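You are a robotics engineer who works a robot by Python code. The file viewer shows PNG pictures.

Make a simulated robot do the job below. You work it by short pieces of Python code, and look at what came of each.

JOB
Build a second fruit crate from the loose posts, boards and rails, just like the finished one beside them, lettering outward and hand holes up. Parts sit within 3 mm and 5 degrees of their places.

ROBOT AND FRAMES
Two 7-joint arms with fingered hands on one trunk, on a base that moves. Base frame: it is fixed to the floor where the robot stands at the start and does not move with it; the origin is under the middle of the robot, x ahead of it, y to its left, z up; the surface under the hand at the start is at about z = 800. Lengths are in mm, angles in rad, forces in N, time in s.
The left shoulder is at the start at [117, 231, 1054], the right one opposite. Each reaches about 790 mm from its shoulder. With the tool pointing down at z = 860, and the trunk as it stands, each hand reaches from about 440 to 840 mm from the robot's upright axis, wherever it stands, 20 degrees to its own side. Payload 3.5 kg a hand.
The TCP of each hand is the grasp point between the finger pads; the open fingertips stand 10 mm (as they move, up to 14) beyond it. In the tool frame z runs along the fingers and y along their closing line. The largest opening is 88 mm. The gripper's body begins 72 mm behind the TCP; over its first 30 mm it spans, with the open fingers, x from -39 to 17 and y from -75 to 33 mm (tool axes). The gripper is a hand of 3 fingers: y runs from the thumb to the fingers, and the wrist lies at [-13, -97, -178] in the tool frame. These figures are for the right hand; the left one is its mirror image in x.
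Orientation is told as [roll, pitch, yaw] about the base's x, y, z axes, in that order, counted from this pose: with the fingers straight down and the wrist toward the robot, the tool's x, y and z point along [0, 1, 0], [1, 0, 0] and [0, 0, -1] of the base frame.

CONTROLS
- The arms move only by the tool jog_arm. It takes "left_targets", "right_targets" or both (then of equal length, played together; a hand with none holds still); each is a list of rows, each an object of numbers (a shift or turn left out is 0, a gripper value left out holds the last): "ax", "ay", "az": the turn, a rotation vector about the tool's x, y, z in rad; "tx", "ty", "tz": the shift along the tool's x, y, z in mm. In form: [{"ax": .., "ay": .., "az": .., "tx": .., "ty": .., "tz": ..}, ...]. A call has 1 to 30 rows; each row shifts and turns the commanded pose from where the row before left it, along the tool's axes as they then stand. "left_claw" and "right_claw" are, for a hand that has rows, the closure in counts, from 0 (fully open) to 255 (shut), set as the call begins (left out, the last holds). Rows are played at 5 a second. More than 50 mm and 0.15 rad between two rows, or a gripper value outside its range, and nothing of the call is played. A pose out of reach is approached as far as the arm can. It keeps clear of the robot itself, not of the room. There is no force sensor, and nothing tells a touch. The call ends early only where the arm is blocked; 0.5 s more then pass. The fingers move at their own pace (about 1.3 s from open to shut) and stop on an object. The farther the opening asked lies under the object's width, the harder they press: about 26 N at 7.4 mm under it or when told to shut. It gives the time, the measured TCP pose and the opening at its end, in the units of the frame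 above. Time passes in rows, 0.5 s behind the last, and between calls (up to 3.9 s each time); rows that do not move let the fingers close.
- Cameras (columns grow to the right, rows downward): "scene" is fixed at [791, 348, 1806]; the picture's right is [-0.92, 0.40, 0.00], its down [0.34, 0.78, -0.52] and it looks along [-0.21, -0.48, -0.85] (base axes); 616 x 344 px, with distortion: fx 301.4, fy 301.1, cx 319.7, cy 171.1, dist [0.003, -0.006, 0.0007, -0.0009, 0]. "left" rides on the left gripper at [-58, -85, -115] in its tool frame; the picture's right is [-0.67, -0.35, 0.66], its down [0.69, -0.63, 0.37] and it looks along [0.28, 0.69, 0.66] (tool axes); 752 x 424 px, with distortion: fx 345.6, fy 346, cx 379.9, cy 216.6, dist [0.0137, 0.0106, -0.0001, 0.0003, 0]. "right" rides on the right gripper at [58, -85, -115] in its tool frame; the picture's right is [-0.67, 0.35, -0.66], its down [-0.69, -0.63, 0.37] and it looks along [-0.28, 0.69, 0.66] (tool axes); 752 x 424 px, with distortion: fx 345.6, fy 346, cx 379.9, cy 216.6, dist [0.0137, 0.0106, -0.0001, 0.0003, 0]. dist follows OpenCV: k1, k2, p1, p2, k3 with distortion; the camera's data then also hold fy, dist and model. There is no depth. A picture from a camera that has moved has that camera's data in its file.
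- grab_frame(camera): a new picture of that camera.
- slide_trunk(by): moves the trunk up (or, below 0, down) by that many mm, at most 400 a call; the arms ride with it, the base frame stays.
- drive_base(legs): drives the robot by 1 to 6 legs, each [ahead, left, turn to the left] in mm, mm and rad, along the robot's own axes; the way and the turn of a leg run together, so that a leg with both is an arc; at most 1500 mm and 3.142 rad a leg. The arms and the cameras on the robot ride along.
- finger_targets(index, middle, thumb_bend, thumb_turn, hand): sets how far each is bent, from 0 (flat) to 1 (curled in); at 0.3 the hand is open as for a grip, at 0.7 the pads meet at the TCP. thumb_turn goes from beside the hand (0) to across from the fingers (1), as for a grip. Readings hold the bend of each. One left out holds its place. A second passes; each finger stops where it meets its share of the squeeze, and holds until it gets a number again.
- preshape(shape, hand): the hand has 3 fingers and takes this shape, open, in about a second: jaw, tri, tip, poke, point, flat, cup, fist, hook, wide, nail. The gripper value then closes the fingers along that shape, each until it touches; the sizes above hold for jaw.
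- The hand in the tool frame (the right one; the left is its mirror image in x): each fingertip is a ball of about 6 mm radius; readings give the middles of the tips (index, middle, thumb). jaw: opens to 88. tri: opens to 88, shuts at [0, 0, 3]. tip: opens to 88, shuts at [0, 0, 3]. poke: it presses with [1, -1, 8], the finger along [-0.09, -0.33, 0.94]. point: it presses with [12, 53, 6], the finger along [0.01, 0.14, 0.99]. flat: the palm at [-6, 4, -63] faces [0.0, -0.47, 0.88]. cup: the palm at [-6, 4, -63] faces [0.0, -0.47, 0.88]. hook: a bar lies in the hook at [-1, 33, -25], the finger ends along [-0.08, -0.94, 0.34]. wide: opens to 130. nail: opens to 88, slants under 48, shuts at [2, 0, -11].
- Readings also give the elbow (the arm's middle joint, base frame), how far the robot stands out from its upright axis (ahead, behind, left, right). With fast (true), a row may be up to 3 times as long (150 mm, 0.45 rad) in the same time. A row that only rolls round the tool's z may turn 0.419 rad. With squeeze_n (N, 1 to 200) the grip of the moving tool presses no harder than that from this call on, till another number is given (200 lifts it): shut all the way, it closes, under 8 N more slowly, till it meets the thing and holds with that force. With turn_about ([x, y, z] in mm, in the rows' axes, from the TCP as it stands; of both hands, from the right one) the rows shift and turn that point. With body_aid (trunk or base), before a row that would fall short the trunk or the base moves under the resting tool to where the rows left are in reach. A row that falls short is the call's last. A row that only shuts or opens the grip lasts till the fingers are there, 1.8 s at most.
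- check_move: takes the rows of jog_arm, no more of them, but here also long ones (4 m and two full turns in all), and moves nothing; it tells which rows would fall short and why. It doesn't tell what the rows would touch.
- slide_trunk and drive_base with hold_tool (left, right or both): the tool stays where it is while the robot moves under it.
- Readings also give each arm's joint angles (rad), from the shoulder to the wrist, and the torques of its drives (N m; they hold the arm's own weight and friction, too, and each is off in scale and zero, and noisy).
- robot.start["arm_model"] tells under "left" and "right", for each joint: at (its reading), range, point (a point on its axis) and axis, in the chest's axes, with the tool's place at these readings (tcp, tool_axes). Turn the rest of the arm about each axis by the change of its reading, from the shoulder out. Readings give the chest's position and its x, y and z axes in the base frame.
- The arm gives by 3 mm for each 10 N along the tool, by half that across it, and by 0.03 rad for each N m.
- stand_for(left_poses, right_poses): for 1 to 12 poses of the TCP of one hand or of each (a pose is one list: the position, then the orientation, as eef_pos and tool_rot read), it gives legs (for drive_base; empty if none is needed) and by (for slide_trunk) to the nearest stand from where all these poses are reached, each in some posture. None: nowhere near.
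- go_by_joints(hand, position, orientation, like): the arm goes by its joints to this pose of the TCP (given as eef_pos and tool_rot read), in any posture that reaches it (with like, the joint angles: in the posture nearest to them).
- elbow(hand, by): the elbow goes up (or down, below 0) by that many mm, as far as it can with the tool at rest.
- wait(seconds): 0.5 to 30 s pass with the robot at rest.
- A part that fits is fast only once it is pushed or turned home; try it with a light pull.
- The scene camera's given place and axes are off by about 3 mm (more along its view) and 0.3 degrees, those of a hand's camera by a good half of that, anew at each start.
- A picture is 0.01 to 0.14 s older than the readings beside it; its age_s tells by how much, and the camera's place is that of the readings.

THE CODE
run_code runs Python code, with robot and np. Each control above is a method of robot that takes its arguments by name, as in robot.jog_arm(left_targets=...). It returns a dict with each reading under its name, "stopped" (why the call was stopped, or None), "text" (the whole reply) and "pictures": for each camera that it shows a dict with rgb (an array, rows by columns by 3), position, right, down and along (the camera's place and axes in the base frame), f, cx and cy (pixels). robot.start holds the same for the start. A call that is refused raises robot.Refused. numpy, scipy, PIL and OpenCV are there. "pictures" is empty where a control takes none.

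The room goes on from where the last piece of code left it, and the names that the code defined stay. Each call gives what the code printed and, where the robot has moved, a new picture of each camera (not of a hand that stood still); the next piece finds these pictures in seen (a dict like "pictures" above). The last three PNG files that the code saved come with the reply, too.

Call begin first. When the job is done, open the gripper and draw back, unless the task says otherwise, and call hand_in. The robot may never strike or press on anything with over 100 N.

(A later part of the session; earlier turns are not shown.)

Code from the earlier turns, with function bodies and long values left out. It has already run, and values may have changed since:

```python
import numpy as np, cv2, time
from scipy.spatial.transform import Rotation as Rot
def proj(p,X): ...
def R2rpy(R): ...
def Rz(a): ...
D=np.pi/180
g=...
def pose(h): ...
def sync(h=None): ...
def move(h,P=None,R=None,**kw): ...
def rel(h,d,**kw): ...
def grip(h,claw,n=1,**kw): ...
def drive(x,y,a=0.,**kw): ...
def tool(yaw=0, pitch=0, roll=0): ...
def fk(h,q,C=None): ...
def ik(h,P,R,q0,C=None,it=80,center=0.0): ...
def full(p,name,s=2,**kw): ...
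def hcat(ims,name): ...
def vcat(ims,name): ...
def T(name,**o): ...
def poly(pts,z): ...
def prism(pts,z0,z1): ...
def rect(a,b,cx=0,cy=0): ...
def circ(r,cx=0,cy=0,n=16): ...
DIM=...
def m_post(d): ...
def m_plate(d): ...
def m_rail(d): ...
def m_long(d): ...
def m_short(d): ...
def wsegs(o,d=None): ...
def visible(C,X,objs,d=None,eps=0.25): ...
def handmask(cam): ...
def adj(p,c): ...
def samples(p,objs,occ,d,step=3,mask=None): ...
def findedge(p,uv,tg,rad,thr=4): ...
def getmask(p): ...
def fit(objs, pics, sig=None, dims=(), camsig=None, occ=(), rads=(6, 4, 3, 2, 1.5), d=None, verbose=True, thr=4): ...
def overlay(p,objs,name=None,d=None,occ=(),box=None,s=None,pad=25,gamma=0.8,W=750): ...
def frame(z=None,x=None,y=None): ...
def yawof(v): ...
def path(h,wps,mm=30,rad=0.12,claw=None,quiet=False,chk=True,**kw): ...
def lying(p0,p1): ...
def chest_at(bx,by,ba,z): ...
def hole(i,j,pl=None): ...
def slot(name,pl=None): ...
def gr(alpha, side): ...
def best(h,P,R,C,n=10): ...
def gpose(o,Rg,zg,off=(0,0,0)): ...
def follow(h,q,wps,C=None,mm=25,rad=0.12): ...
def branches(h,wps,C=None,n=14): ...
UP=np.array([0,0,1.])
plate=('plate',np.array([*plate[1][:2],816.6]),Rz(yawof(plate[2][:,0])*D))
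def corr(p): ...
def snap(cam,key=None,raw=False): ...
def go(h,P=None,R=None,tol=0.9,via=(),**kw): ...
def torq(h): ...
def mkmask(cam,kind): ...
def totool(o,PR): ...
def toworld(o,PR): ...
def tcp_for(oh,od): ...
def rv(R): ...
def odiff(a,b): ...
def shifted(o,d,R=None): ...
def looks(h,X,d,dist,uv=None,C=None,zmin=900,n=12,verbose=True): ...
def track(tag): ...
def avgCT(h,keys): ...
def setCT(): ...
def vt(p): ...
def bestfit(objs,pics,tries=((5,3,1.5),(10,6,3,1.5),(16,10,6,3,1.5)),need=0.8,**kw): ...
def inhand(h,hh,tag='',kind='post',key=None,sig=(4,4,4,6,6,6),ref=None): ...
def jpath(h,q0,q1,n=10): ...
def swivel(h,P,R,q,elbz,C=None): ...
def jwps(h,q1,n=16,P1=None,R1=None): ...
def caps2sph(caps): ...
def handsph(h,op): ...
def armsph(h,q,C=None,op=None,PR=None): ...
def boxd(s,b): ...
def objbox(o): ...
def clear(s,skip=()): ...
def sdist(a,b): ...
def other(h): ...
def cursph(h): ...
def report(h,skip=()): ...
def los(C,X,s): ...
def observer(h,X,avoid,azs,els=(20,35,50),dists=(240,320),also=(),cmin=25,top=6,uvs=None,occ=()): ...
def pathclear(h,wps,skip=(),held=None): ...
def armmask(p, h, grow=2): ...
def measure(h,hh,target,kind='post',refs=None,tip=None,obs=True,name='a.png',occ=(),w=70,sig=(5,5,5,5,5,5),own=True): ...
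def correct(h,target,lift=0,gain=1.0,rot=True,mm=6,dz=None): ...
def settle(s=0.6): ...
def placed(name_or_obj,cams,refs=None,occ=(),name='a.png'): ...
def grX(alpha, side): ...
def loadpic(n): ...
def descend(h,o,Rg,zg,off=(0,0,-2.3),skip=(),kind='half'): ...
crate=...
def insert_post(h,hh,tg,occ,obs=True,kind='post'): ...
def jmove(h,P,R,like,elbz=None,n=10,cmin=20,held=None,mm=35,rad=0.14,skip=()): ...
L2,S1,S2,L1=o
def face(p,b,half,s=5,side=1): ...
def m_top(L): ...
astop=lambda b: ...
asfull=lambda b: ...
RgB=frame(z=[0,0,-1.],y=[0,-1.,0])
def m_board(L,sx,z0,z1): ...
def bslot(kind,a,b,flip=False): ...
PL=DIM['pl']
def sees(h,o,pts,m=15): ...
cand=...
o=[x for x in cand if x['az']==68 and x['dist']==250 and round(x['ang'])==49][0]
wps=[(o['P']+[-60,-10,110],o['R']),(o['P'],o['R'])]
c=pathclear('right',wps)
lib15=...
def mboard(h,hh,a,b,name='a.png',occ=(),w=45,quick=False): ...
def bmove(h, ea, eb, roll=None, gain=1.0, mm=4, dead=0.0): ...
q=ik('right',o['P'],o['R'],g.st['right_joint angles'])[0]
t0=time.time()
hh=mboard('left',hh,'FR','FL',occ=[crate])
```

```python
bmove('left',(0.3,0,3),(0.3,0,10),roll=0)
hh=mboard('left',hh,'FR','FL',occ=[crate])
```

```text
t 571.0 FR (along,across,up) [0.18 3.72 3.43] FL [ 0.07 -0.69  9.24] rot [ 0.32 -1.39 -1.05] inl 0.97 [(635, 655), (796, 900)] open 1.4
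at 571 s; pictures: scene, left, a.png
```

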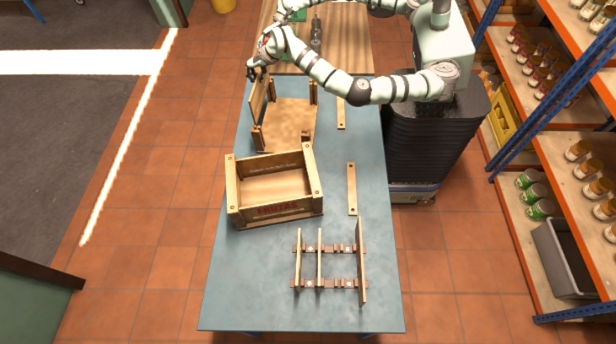

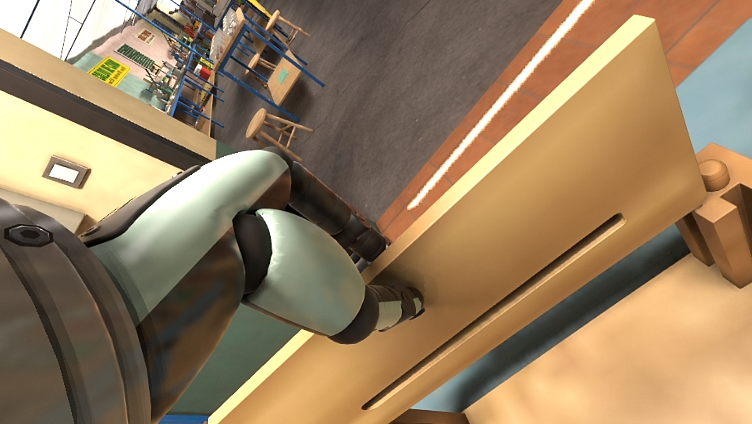

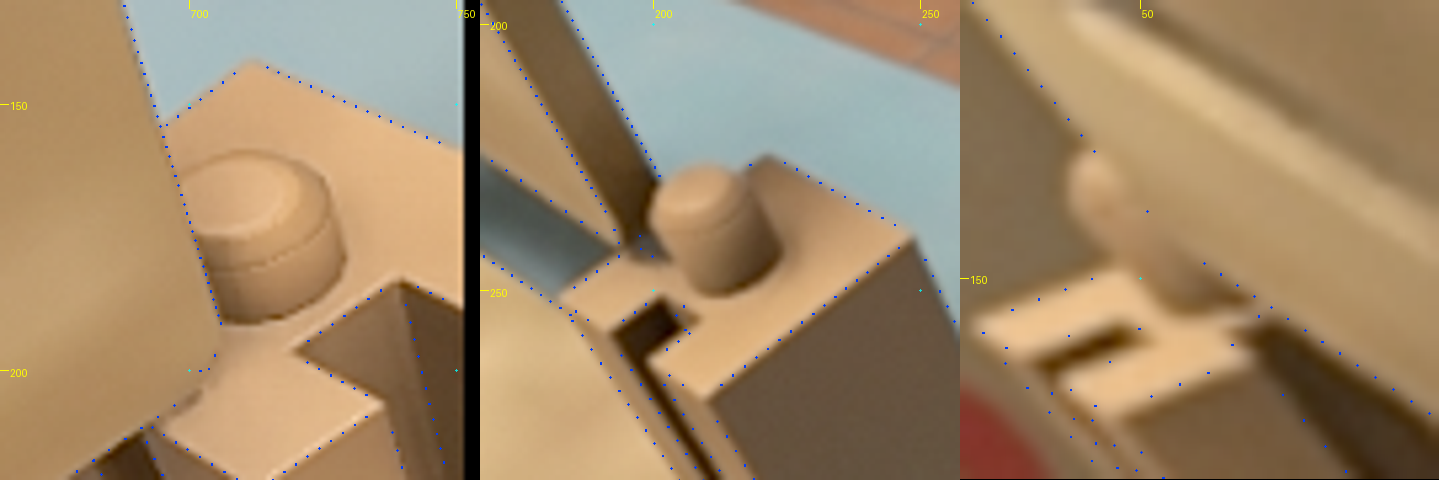

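```python
for k in range(10):
    if abs(g.E[0,1])<0.6 and abs(g.E[0,0])<1.5 and abs(g.E[1,1])<2: break
    bmove('left',(0.2,0,3),(0.2,0,10),gain=0.85)
    hh=mboard('left',hh,'FR','FL',occ=[crate],name=None)
T0=torq('left')
if abs(g.E[0,1])<0.6:
    rel('left',[0,0,-(g.E[0,2]+3.5)],mm=3.5,quiet=True,chk=False); settle(0.5)
    hh=mboard('left',hh,'FR','FL',occ=[crate]); print(torq('left')-T0)
```

```text
t 574.1 FR (along,across,up) [-1.9  -0.7   4.56] FL [-1.93  1.11  8.13] rot [ 0.49 -0.85  0.44] inl 0.95 [(620, 647), (791, 902)] open 0.7
t 577.1 FR (along,across,up) [ 0.73 -0.23  3.89] FL [ 0.62  1.4  10.76] rot [ 0.69 -1.64  0.4 ] inl 0.97 [(637, 656), (801, 901)] open 0.7
t 580.6 FR (along,across,up) [-0.04 -0.37 -4.08] FL [-0.13  1.25  2.58] rot [ 0.69 -1.59  0.4 ] inl 0.98 [(631, 646), (779, 882)] open 0.7
[ 0.23 -0.48  0.27  0.3  -0.02 -0.01  0.04]
at 581 s; pictures: scene, left, a.png
```

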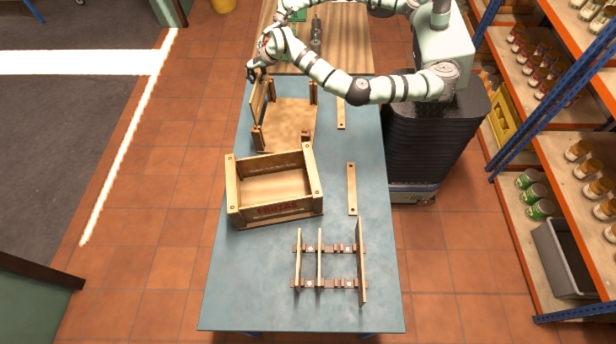

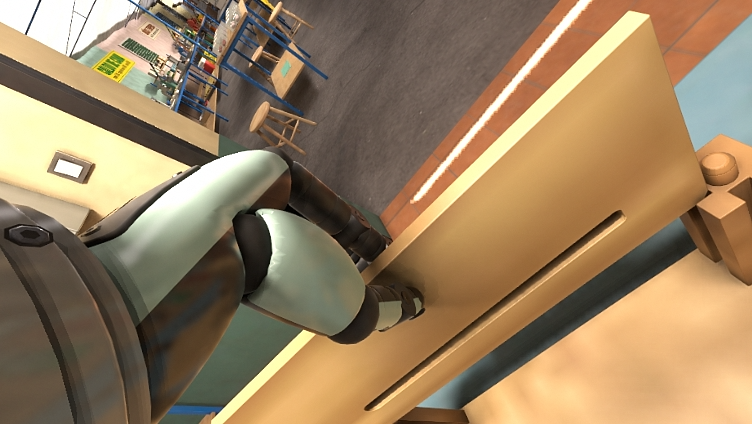

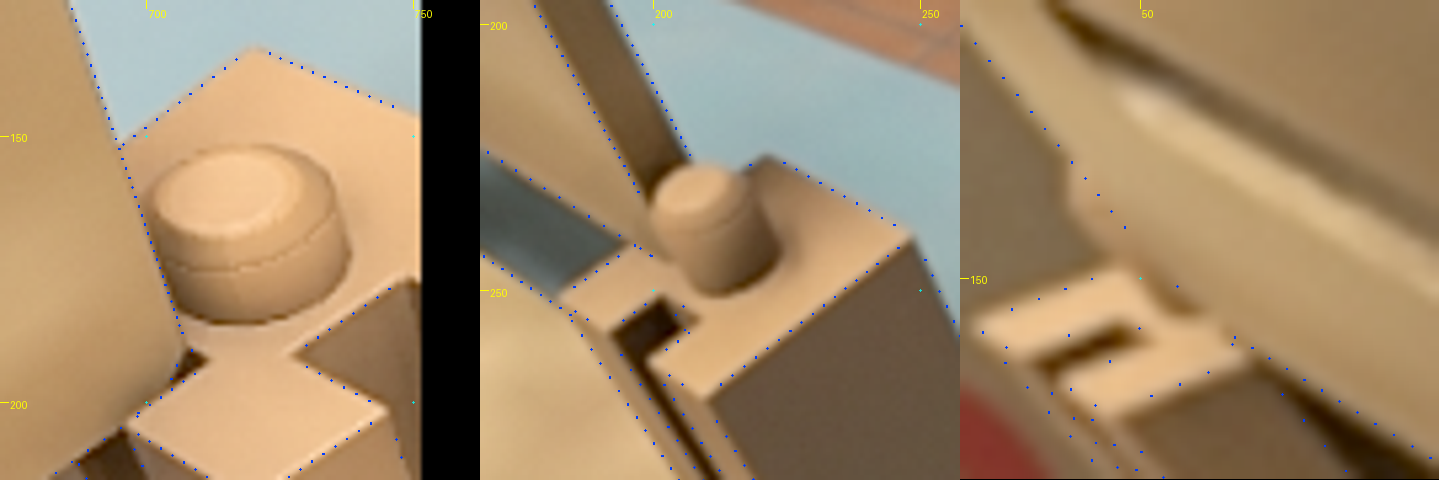

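```python
for k in range(10):
    if abs(g.E[1,1])<0.55 and abs(g.E[0,0])<1.5: break
    bmove('left',(0,0,-4.5),(0,0,2.5),gain=0.85)
    hh=mboard('left',hh,'FR','FL',occ=[crate],name=None)
if abs(g.E[1,1])<0.55:
    rel('left',[0,0,-(g.E[1,2]+4)],mm=3.5,quiet=True,chk=False); settle(0.5)
    hh=mboard('left',hh,'FR','FL',occ=[crate]); print(torq('left')-T0)
```

```text
t 583.8 FR (along,across,up) [ 0.46  0.02 -4.61] FL [ 0.37 -0.6   1.93] rot [ 0.3  -1.57 -0.14] inl 0.97 [(625, 643), (776, 882)] open 0.7
t 586.6 FR (along,across,up) [ 0.45  0.02 -4.68] FL [ 0.36 -0.59  1.93] rot [ 0.29 -1.58 -0.14] inl 0.97 [(624, 643), (783, 884)] open 0.7
t 589.5 FR (along,across,up) [ 0.09  0.17 -4.39] FL [-0.05 -0.54  3.71] rot [ 0.4  -1.94 -0.16] inl 0.97 [(624, 643), (788, 886)] open 0.7
t 593.2 FR (along,across,up) [  3.31  -1.01 -18.33] FL [ 2.45 -6.91  1.04] rot [-2.16 -4.62 -1.5 ] inl 0.97 [(648, 667), (764, 871)] open 0.1
[-0.02 -0.81 -0.01  0.18  0.04  0.    0.03]
at 593 s; pictures: scene, left, a.png
```

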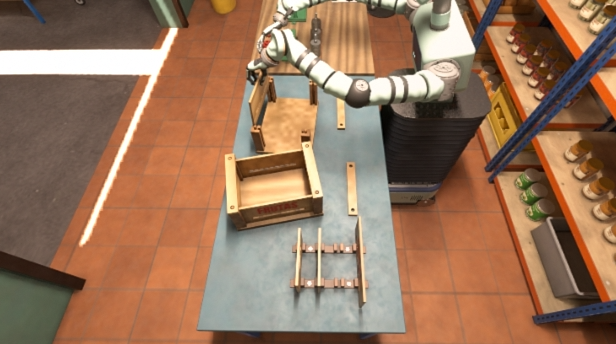

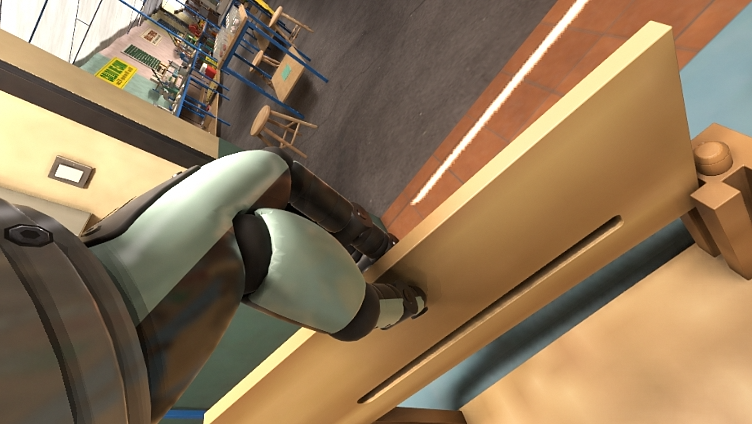

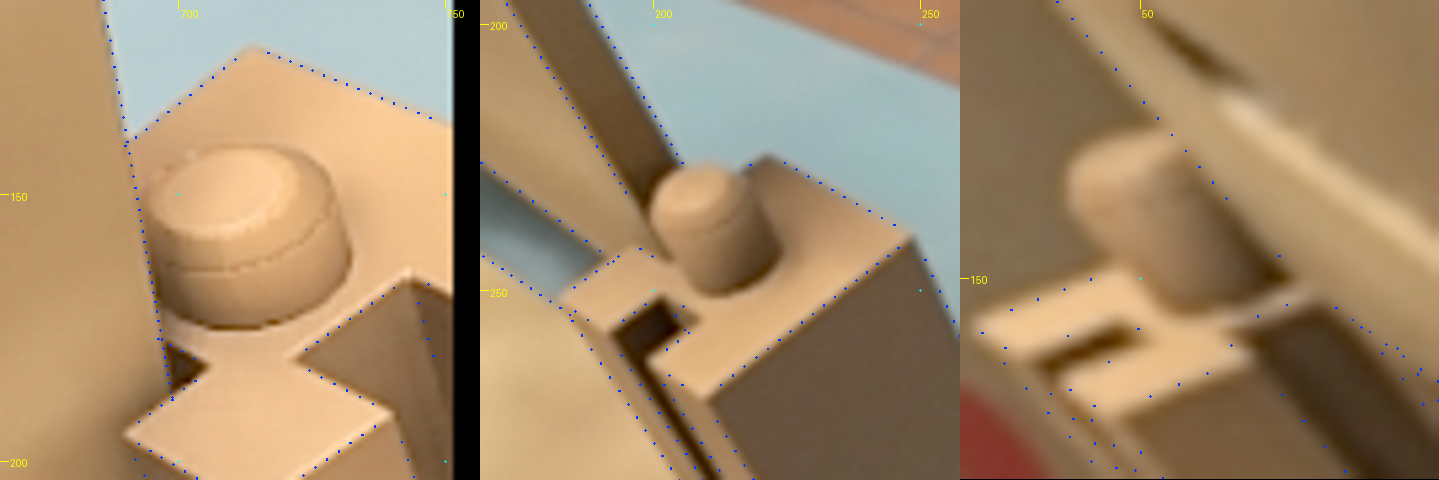

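```python
bmove('left',(1,None,-10),(1,None,6),gain=1.0,mm=2)
hh=mboard('left',hh,'FR','FL',occ=[crate])
```

```text
t 596.8 FR (along,across,up) [ 0.14 -0.92 -8.06] FL [-0.21 -4.1   4.53] rot [-1.4  -3.01 -0.8 ] inl 0.96 [(645, 667), (785, 883)] open 0.1
at 597 s; pictures: scene, left, a.png
```

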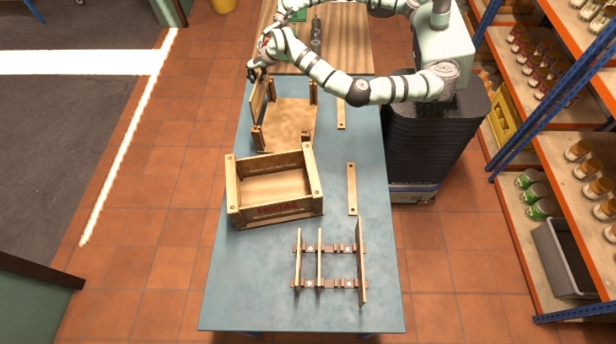

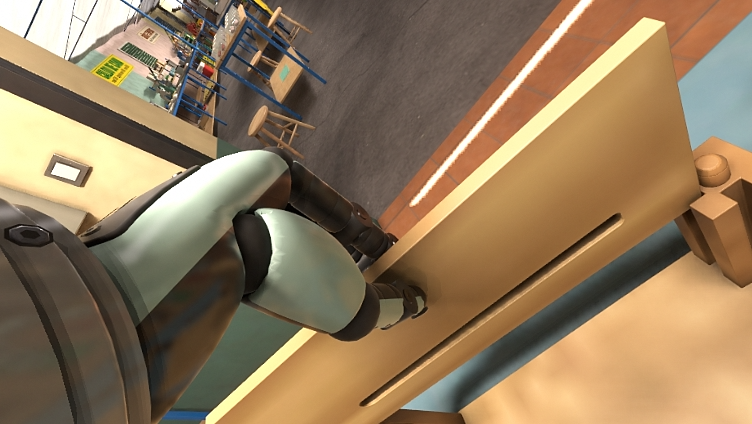

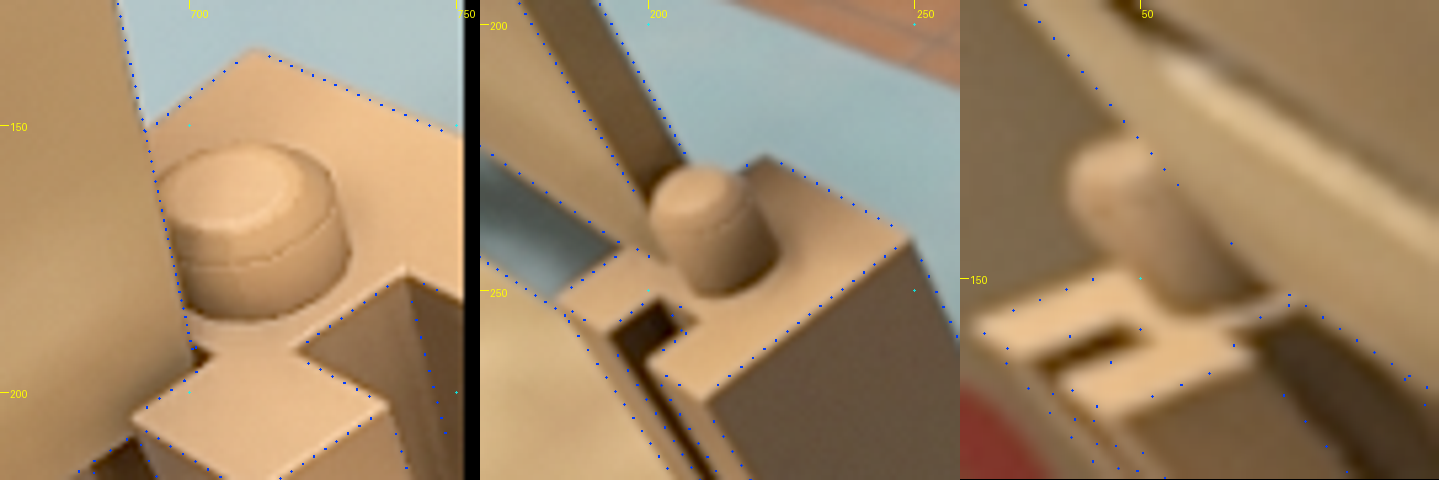

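```python
for k in range(10):
    if abs(g.E[1,1]-0.5)<0.5 and abs(g.E[0,0])<1.5 and g.E[1,2]<4: break
    bmove('left',(0,0,-6),(0,0.5,2.7),gain=0.85,roll=0 if k==0 else None,mm=2)
    hh=mboard('left',hh,'FR','FL',occ=[crate],name=None)
if abs(g.E[1,1]-0.5)<0.5:
    rel('left',[0,0,-(g.E[1,2]+2)],mm=2.5,quiet=True,chk=False); settle(0.5)
    hh=mboard('left',hh,'FR','FL',occ=[crate]); print(torq('left')-T0)
```

```text
t 600.0 FR (along,across,up) [-2.82  0.1  -5.02] FL [-3.05  4.88  4.29] rot [ 1.25 -2.22  1.17] inl 0.97 [(539, 696), (753, 869)] open 0.8
t 603.6 FR (along,across,up) [ 0.6  -0.97 -4.38] FL [ 0.58 -1.28 -1.21] rot [ 0.74 -0.76 -0.07] inl 0.97 [(638, 660), (781, 888)] open 0.8
t 606.9 FR (along,across,up) [-0.28 -0.3  -5.08] FL [-0.38 -0.32  1.74] rot [ 0.83 -1.63  0.01] inl 0.97 [(658, 679), (769, 879)] open 0.8
t 610.1 FR (along,across,up) [-1.62  0.65 -6.02] FL [-1.79  1.6   3.04] rot [ 1.   -2.17  0.25] inl 0.98 [(567, 680), (745, 875)] open 1.2
t 613.1 FR (along,across,up) [ 0.64 -0.41 -5.36] FL [ 0.52 -0.38  2.39] rot [ 1.09 -1.86  0.03] inl 0.96 [(649, 670), (788, 887)] open 1.9
t 616.2 FR (along,across,up) [ 0.19  0.89 -5.95] FL [0.04 0.39 2.48] rot [ 1.5  -2.02 -0.09] inl 0.97 [(651, 673), (778, 879)] open 1.1
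t 619.4 FR (along,across,up) [ -0.03   0.86 -10.09] FL [-0.13  0.23 -3.47] rot [ 1.48 -1.59 -0.13] inl 0.97 [(630, 672), (755, 870)] open 1.1
[ 0.24 -1.12  0.04  0.12  0.06  0.02  0.04]
at 619 s; pictures: scene, left, a.png
```

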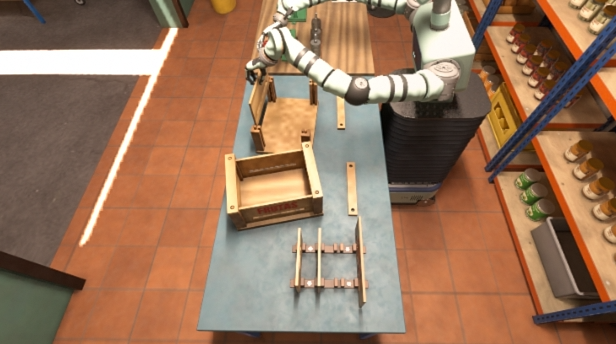

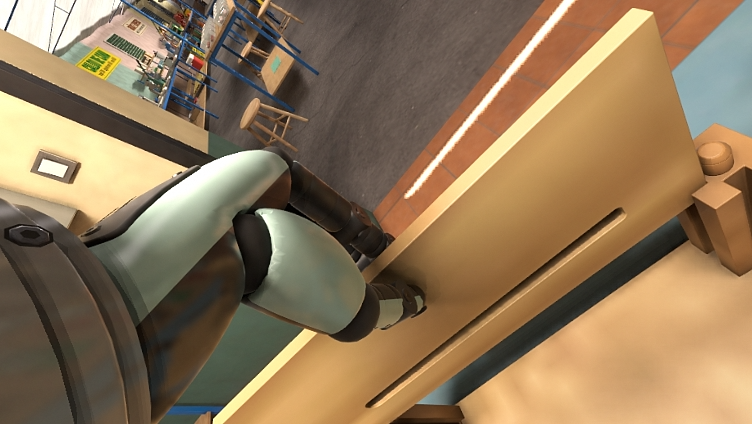

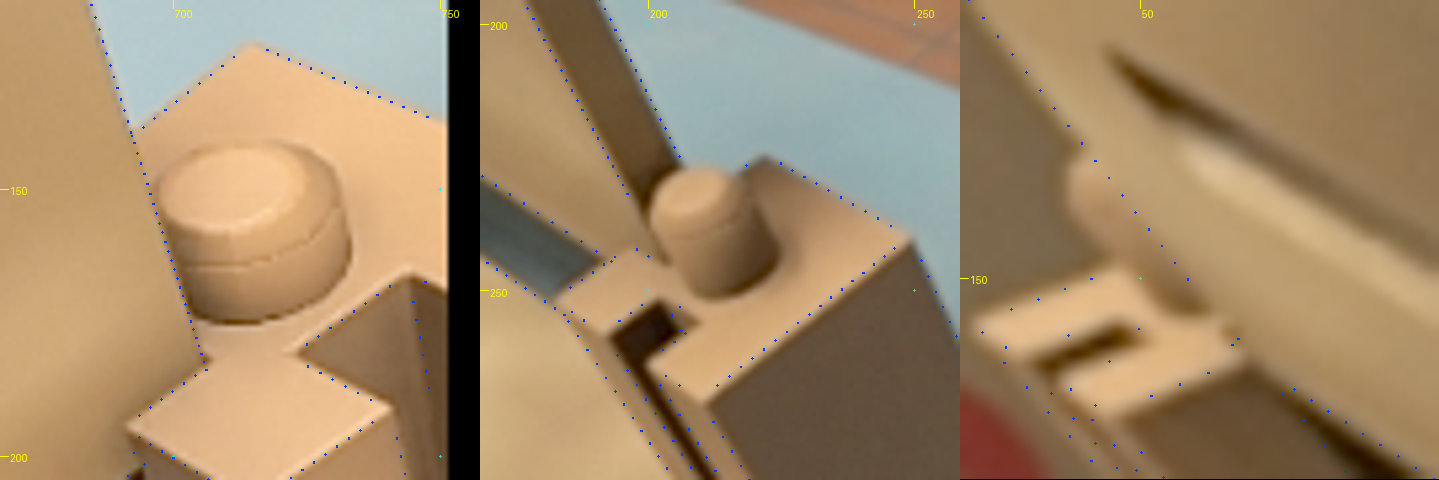

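```python
bmove('left',(0,0,-15),(0,0,-14),roll=0,mm=2.5)
hh=mboard('left',hh,'FR','FL',occ=[crate],name=None); print(torq('left')-T0)
for z in (-30,-50):
    if abs(g.E[0,2]-g.E[1,2])>8: print('uneven'); break
    bmove('left',(0,0,z),(0,0,z),roll=0,gain=0.7,mm=4)
    hh=mboard('left',hh,'FR','FL',occ=[crate]); print(torq('left')-T0)
report('left')
```

```text
t 623.2 FR (along,across,up) [ -0.02   0.77 -15.06] FL [ -0.02   0.4  -13.71] rot [ 0.27 -0.32 -0.09] inl 0.96 [(632, 658), (746, 847)] open 1.1
[ 0.08 -1.08  0.15  0.01 -0.05 -0.02  0.03]
t 626.8 FR (along,across,up) [  1.21   0.74 -30.77] FL [  1.21   0.62 -29.41] rot [ 0.   -0.33 -0.03] inl 0.97 [(647, 673), (704, 793)] open 1.1
[-0.09 -0.85  0.43 -0.13 -0.02  0.01  0.03]
t 630.8 FR (along,across,up) [ -0.03   0.85 -49.52] FL [ -0.03  -0.45 -49.24] rot [-0.04 -0.07 -0.31] inl 0.96 [(642, 675), (617, 729)] open 1.1
[-0.19 -0.53  0.62  0.15 -0.01 -0.01 -0.02]
left clear 106 (FR), other arm 212
at 631 s; pictures: scene, left, a.png
```

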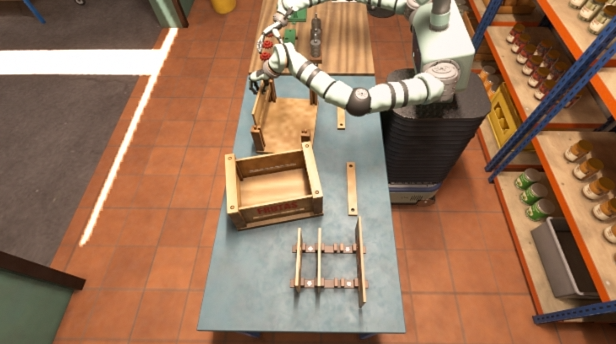

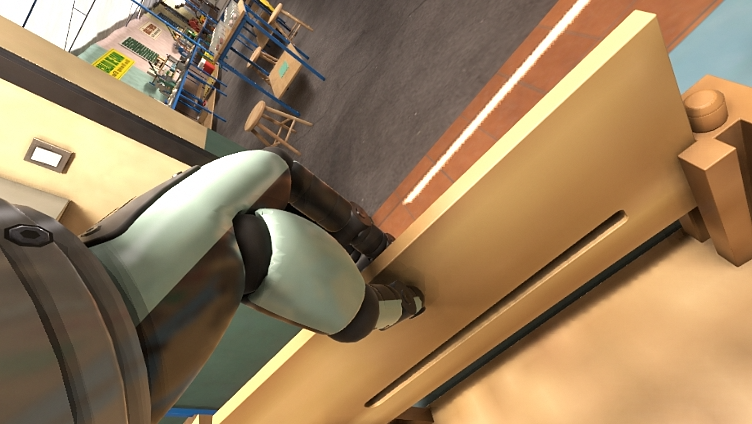

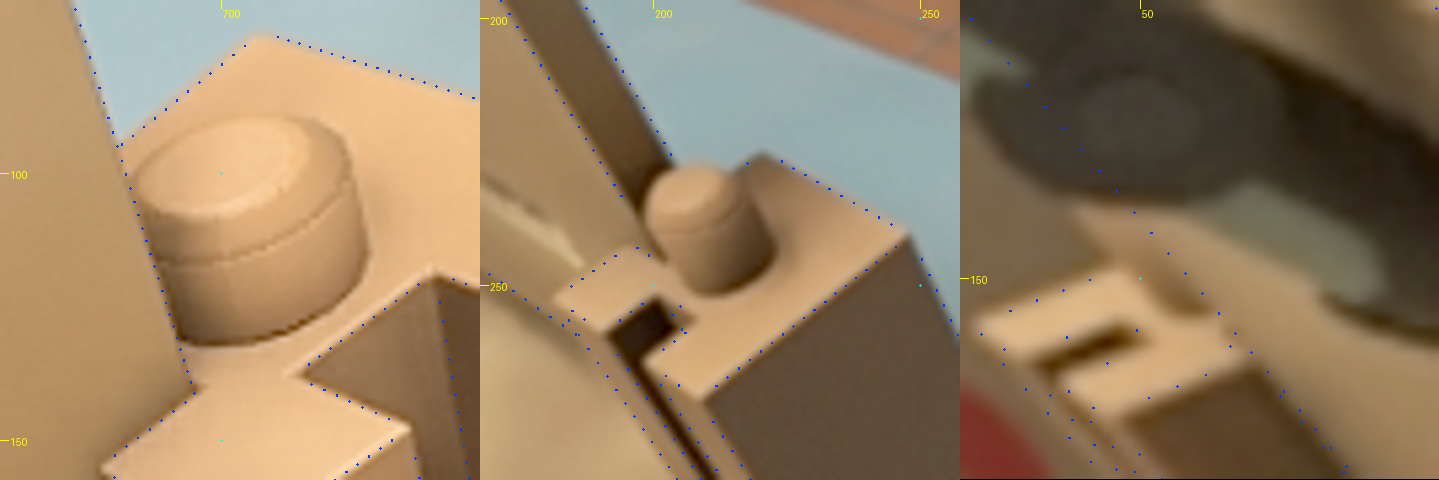

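```python
for dz in (-30,-30):
    rel('left',[0,0,dz],mm=5,quiet=True,chk=False); settle(0.5)
    hh=mboard('left',hh,'FR','FL',occ=[crate],name=None); print(torq('left')-T0)
T1=torq('left')
rel('left',[0,0,-(DIM['pl']+g.E[:,2].mean())-1.0],mm=2.5,quiet=True,chk=False); settle(0.5)
hh=mboard('left',hh,'FR','FL',occ=[crate]); print(torq('left')-T1); report('left')
```

```text
t 634.9 FR (along,across,up) [ -2.68   1.06 -78.98] FL [ -2.68  -0.26 -78.85] rot [ 0.15 -0.03 -0.32] inl 0.99 [(421, 599), (539, 665)] open 1.3
[ 0.39 -0.74  0.79 -0.09 -0.01 -0.05  0.04]
t 639.1 FR (along,across,up) [  -0.36    0.56 -110.63] FL [  -0.36   -1.06 -110.38] rot [ 0.05 -0.06 -0.39] inl 0.99 [(583, 636), (491, 578)] open 1.3
[ 0.07 -0.56  0.36  0.06 -0.04  0.01  0.05]
t 642.8 FR (along,across,up) [  -2.39    2.21 -114.77] FL [  -2.39    1.4  -114.63] rot [ 0.29 -0.03 -0.2 ] inl 0.99 [(412, 631), (464, 526)] open 1.3
[-0.63 -0.34 -0.19  0.    0.19 -0.04 -0.04]
left clear 90 (plate), other arm 187
at 643 s; pictures: scene, left, a.png
```

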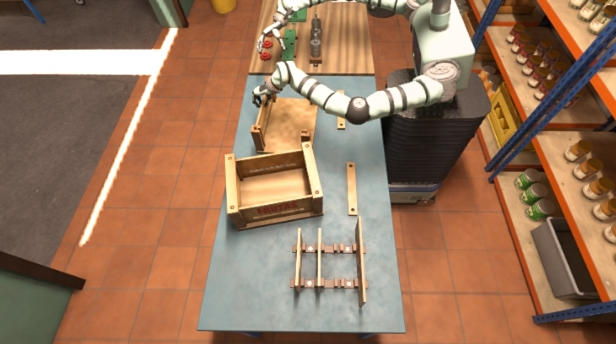

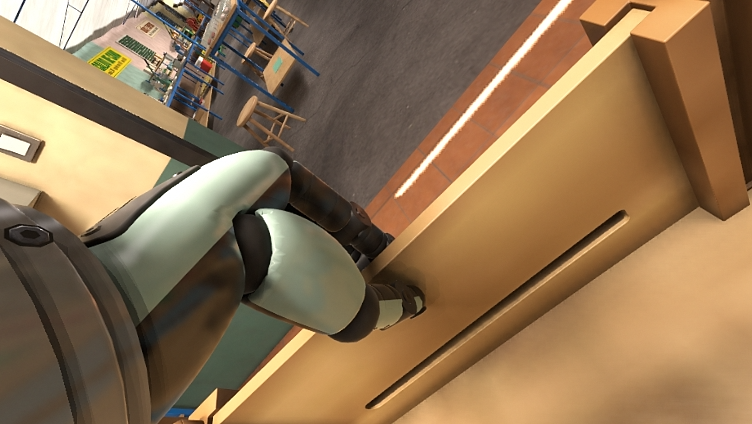

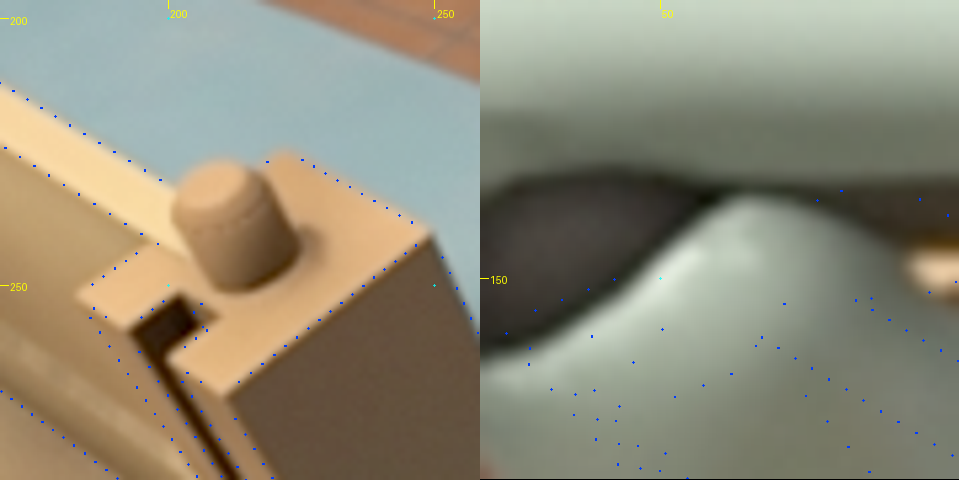

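```python
grip('left',140)
rel('left',[0,0,110],mm=15); settle(0.5)
tg=bslot('long','FR','FL')
def crate_check(keys,cams,name='a.png',sigs=None,W=750):
    pics=[]
    for c in cams:
        q=snap(c); op=g.st[c+'_opening']; q['mask']=(handmask(c) if op>75 else mkmask(c,'half') if op>48 else mkmask(c,'mid')|mkmask(c,'half'))|armmask(q,other(c)); pics.append(q)
    objs=[g.objs[k] for k in keys]+[plate]; oc=[crate]+[v for k,v in g.objs.items() if k not in keys and k[0] in 'FNB']
    sig=[([.6,.6,1,.5,.5,1] if o[0]=='post' else [1,1,3,.5,.5,.5]) for o in objs[:-1]]+[[0]*6]
    o,_,ps=bestfit(objs,pics,sig=sig,camsig=[1.2,1.2,1.2,.15,.15,.15],occ=oc,tries=((5,3,1.5),(9,5,3,1.5)),need=0.8)
    for k,a,b in zip(keys,o,objs):
        ref=slot(k) if k in ('FR','FL','NR','NL') else b
        print(k,*[x.round(2) for x in odiff(a,ref)])
    print([(int(a),b) for a,b in g.inl],'cams',g.x[6*len(o):-6].round(1))
    if name: hcat([overlay(p,o,occ=oc,W=W) for p in ps],name)
    g.ps=ps
    return dict(zip(keys,o))
g.objs['BF']=tg
r=crate_check(['BF','FR','FL'],['left','right'])
```

```text
left open 38.6 tips [[-5.4, 24.6, 2.7], [9.5, 26.7, 3.0], [-0.2, -27.3, 2.9]] bend [0.52, 0.52, 0.52, 1.0]
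left P [ 814.6 -214.5 1028.2] err [-0.7 -1.2  1. ] [-0.16 -0.52  0.  ] open 38.6 elb [ 461.  -63. 1128.] q [ 1.75  0.79 -1.01  1.05  1.52 -1.48  1.  ]
BF [ 0.14  0.12 -1.64] [ 0.33  0.2  -0.04]
FR [-0.17 -0.28  0.84] [0.05 0.06 0.03]
FL [0.26 0.24 0.44] [0.02 0.08 0.61]
[(349, 355), (624, 699)] cams [ 0.1  0.6 -1.9  0.  -0.1  0.1 -0.3 -0.9 -0.4 -0.1  0.1 -0. ]
at 649 s; pictures: scene, left, a.png
```

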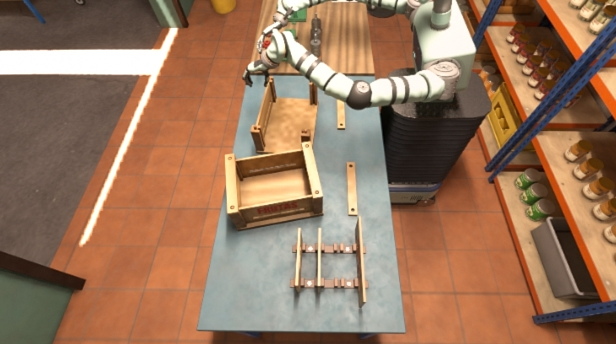

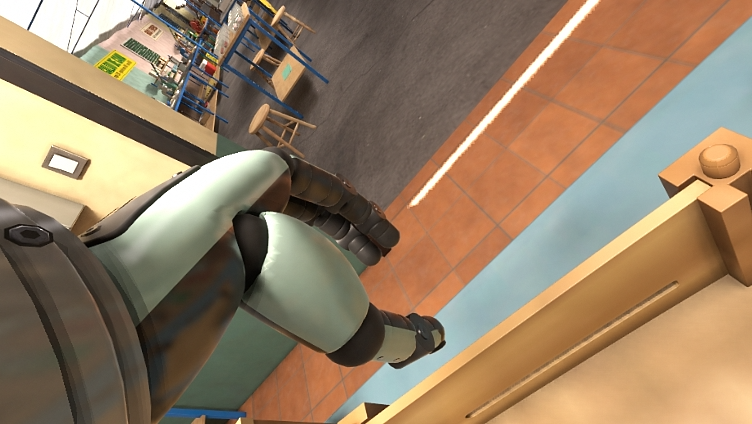

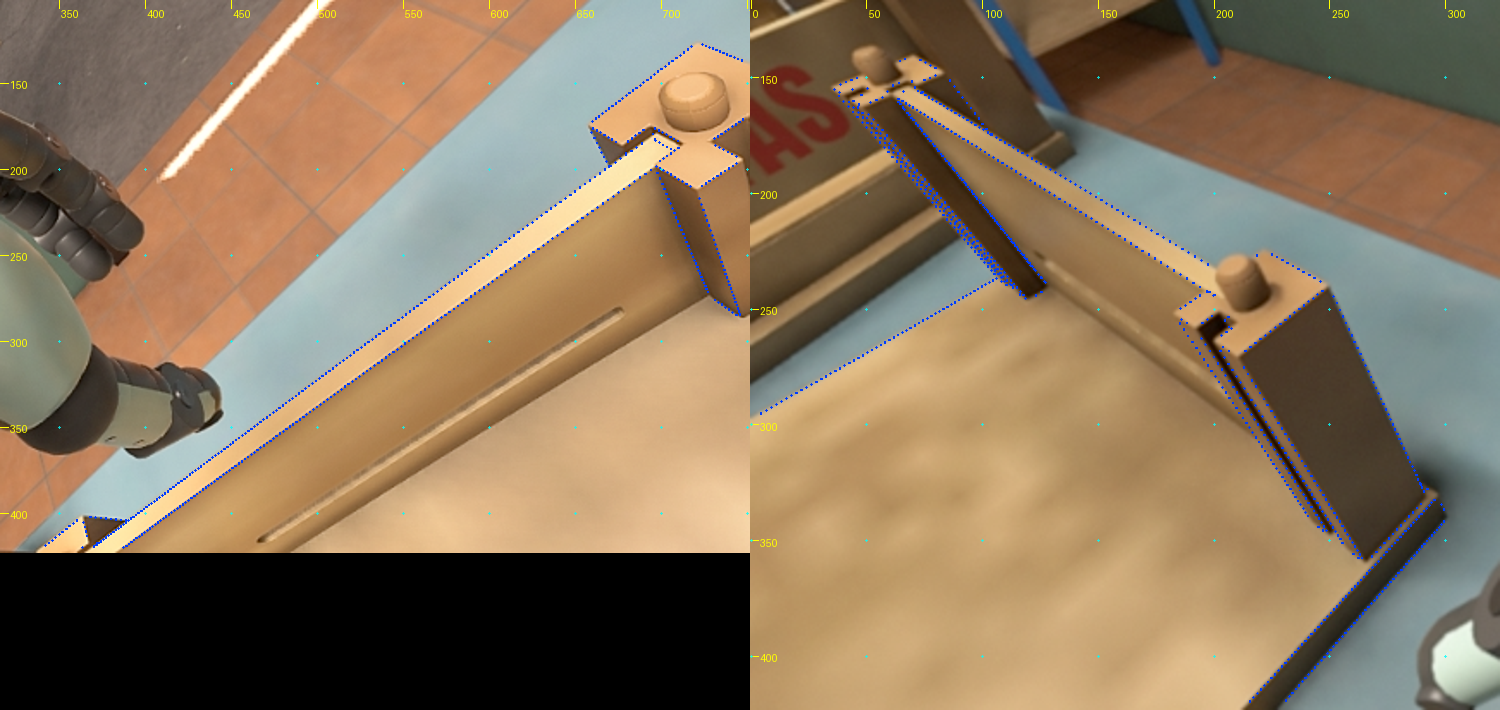

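```python
g.objs.update(r); DIM['Bh']=116.3
sync()
wps=[(g.cmd['right'][0]+[-60,-10,100],None),([520,-600,1120],tool(10))]
c=pathclear('right',wps)
if c and c>20: path('right',wps,mm=35)
go('left',[580,-160,1090],tool(0),mm=35)
drive(40,150,0)
def rackpose(b): return (b[0]+'top',np.array([b[1][0],b[1][1],925-DIM['Bh']]),b[2])
S1t=rackpose(S1); Rg=RgB
Pp,Rp=gpose(S1t,Rg,109.5)
go('left',Pp+55*UP,Rp)
p=snap('left'); p['mask']=mkmask('left','mid')
(S1t,),_,_=bestfit([S1t],[p],sig=[[3,3,1,0,.5,1]],occ=[L1]); print(S1t[1],g.frac,g.x[:6]); overlay(p,[S1t],'a.png',W=900)
```

```text
path clear 66 (shafts), other arm 189
right P [ 518.3 -599.2 1119.3] err [-1.7  0.8 -0.7] [-0.04 -0.12 -0.34] open 81.3 elb [ 273. -867. 1243.] q [ 2.38  1.61 -1.52  2.21  2.18 -1.58  1.44]
left P [ 579.1 -161.4 1089.4] err [-0.9 -1.4 -0.6] [-0.11  0.29 -0.08] open 38.6 elb [ 335.   83. 1184.] q [ 1.78  1.46 -0.96  2.06  2.04 -1.84  1.62]
base [ 45.874 134.999  -0.001]
left P [586.4 385.5 974.1] err [0.  1.1 0.9] [-0.11  0.04  0.14] open 38.6 elb [ 310.  625. 1130.] q [ 1.46  1.44 -1.    2.08  1.66 -1.55  1.52]
[584.903 383.172 809.8  ] 0.9878787878787879 [-1.117 -1.193  1.1    0.     0.089  0.036]
at 664 s; pictures: scene, right, left, a.png
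```

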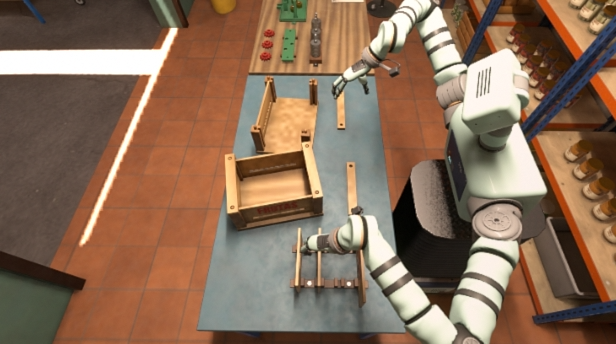

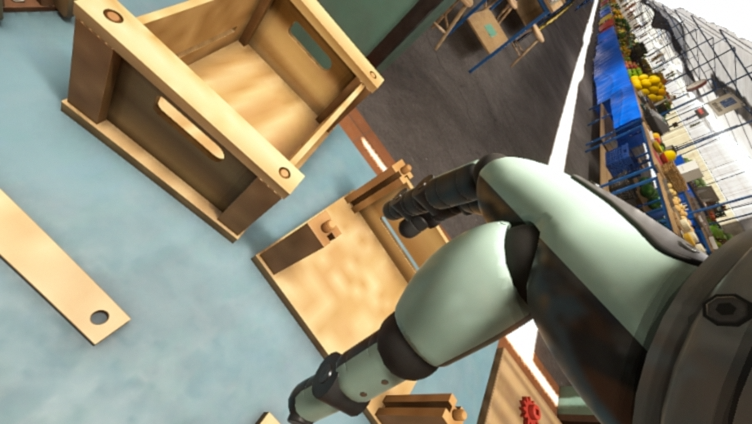

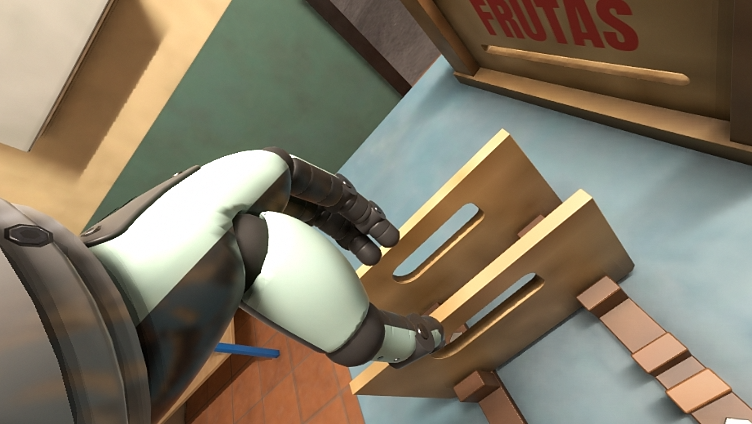

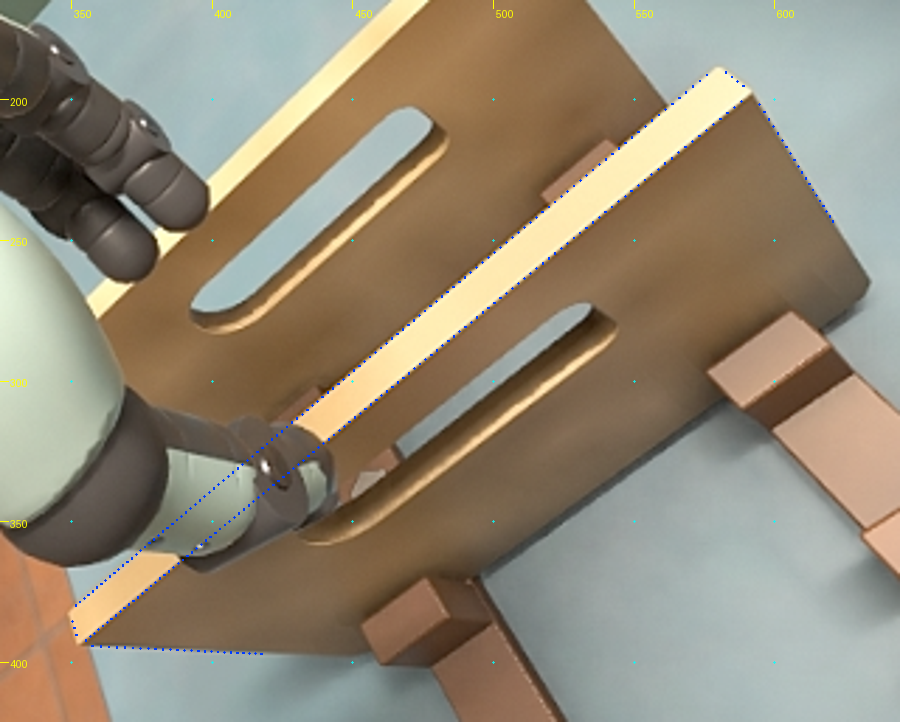

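```python
hh=descend('left',S1t,Rg,107.5,off=(0,0,0),skip=['S1'],kind='mid')
grip('left',255,squeeze_n=10)
hh=inhand('left',hh,kind='pinch')
rel('left',[0,0,8],mm=3); settle(2)
hh=inhand('left',hh,kind='pinch'); settle(3); hh=inhand('left',hh,kind='pinch')
rel('left',[0,0,27],mm=5); settle(1)
hh=inhand('left',asfull(hh),kind='pinch'); settle(3); hh=inhand('left',hh,kind='pinch')
overlay(g.last,[toworld(hh,vt(g.last))],'a.png',W=1000)
```

```text
to go [ -0.9   0.1 -25.4] frac 0.99
to go [-0.  -0.2  1. ] frac 1.00
tcp in part frame [  0.2  -0.  106.5]
left clear 18 (S2), other arm 360
left open 2.9 tips [[-4.0, 5.3, 4.7], [9.1, 7.4, 3.6], [0.5, -10.9, 2.9]] bend [0.67, 0.69, 0.66, 1.0]
 t 672.5 open 2.9 held [ -0.2  -0.4 106.5] [-0.79 -0.01  0.02] inl 0.99 of 243
left P [585.5 383.6 923.1] err [-0.4  1.  -2.1] [ 0.03 -0.21  0.04] open 0.1 elb [ 309.  629. 1107.] q [ 1.35  1.41 -1.02  2.11  1.48 -1.46  1.55]
 t 675.7 open 1.0 held [ -5.1   0.7 106.2] [-0.82 -2.75 -0.64] inl 0.99 of 234
 t 678.9 open 0.9 held [ -5.    0.8 106.2] [-1.   -2.71 -0.61] inl 0.99 of 235
left P [584.8 383.2 951.3] err [-1.1  0.6 -0.9] [ 0.03 -0.21  0.04] open 0.9 elb [ 312.  625. 1121.] q [ 1.41  1.42 -1.    2.1   1.57 -1.51  1.54]
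 t 681.7 open 0.9 held [  0.7   2.4 106.4] [-2.01  0.52 -5.98] inl 0.97 of 354
 t 685.1 open 0.1 held [  3.1   1.2 106.6] [-1.45  1.85 -5.43] inl 0.98 of 355
at 685 s; pictures: scene, left, a.png
```

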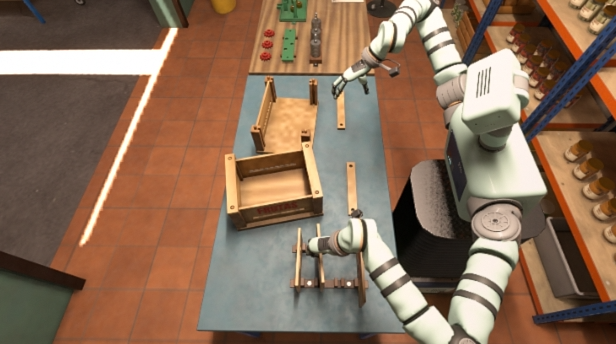

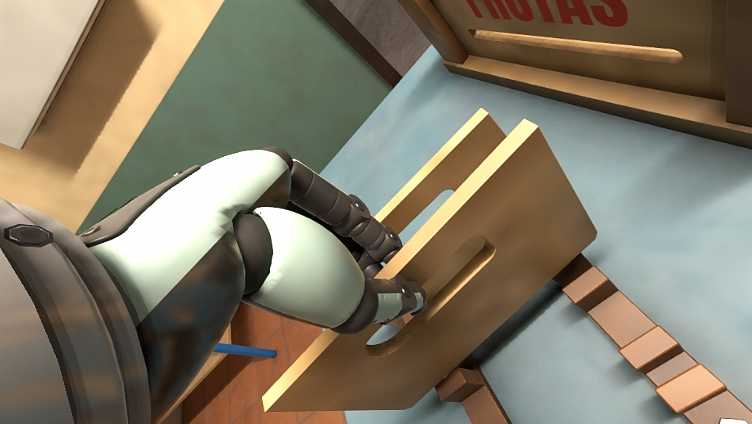

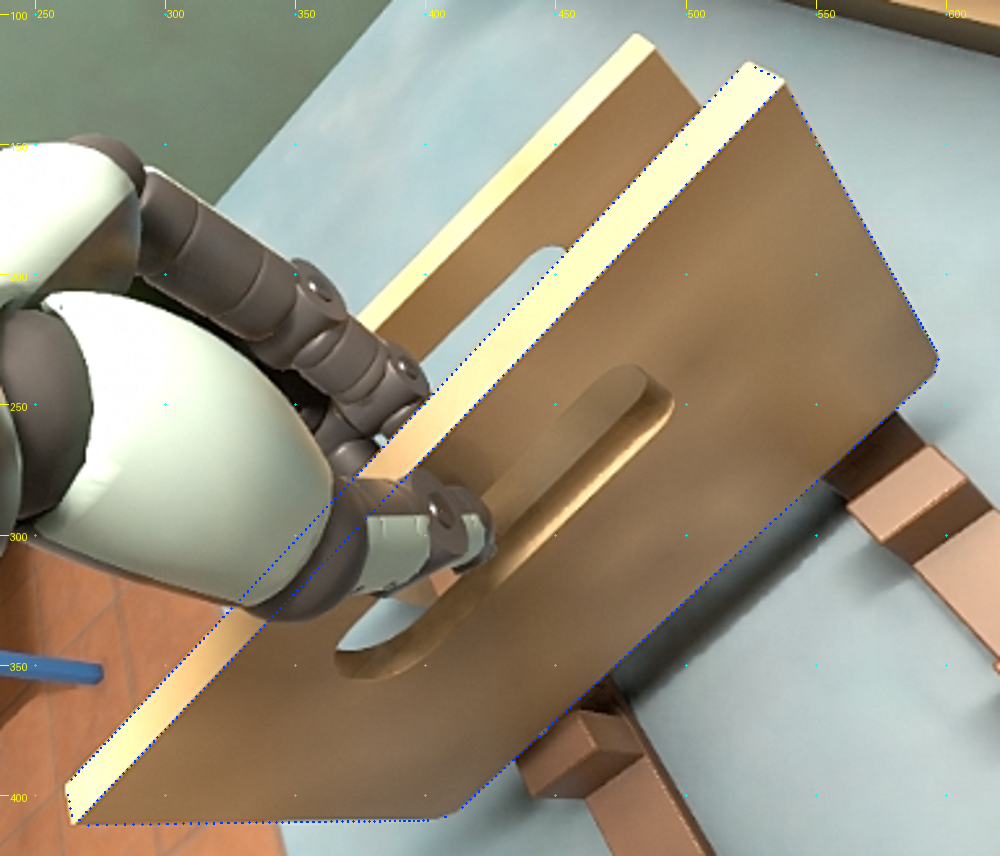

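```python
for i in range(2): settle(3); hh=inhand('left',hh,kind='pinch')
if hh[1][2]<109 and abs(rv(hh[2]@Rg)[2])<12:
    g.objs.pop('S1')
    rel('left',[0,0,130],mm=15); hh=inhand('left',hh,kind='pinch')
    go('left',[560,330,1085],tool(-90),mm=15,rad=0.08); hh=inhand('left',hh,kind='pinch')
    tg=bslot('short','NR','FR'); print(tg[1],yawof(tg[2][:,0]))
    Pd,Rd=tcp_for(hh,shifted(tg,[0,0,PL+32])); print(Pd,R2rpy(Rd)/D)
    for b in ((60,-450),(60,-520),(30,-520)):
        C=chest_at(*b,0,1080)
        q=ik('left',Pd,Rd,g.st['left_joint angles'],C); q2=ik('left',Pd-[0,0,PL+32],Rd,q[0],C); print(b,q,q2)
```

```text
t 690.2 open 0.1 held [  0.6   1.3 106.7] [-1.57  0.2  -5.61] inl 0.98 of 355
 t 693.6 open 0.1 held [  0.8   1.5 106.8] [-1.66  0.31 -4.75] inl 0.98 of 354
left P [ 582.7  382.5 1079.5] err [-3.2 -0.1 -2.7] [ 0.03 -0.21  0.04] open 0.1 elb [ 315.  610. 1172.] q [ 1.71  1.43 -0.95  1.96  1.96 -1.78  1.51]
 t 696.3 open 0.1 held [  0.9   1.1 106.8] [-1.53  0.2  -5.15] inl 0.97 of 356
left P [ 561.4  331.9 1085.7] err [1.4 1.9 0.7] [ 0.23 -0.11  0.08] open 0.1 elb [ 371.  575. 1123.] q [ 1.55  1.18 -0.68  1.55  2.72 -1.96 -0.05]
 t 702.4 open 0.1 held [ -0.4  -0.6 106.9] [-0.44 -0.02 -5.41] inl 0.98 of 357
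[ 709.572 -335.37   817.   ] -5.085649015793681
[ 709.756 -336.818 1075.029] [   0.002    0.441 -100.491]
(60, -450) (array([ 1.983,  0.538, -1.019,  0.334,  2.827, -2.263, -0.534]), False) (array([ 1.681,  0.599, -1.054,  0.64 ,  2.599, -1.852, -0.777]), True)
(60, -520) (array([ 1.994,  0.522, -0.167,  0.105,  2.117, -2.551, -0.543]), False) (array([ 1.947,  0.393, -0.302,  0.065,  1.898, -2.104, -1.177]), False)
(30, -520) (array([ 1.956,  0.533,  0.573,  0.078,  1.161, -2.33 , -0.759]), False) (array([ 1.58 ,  0.272,  0.774,  0.567,  1.192, -2.583, -0.669]), False)
at 702 s; pictures: scene, left
```

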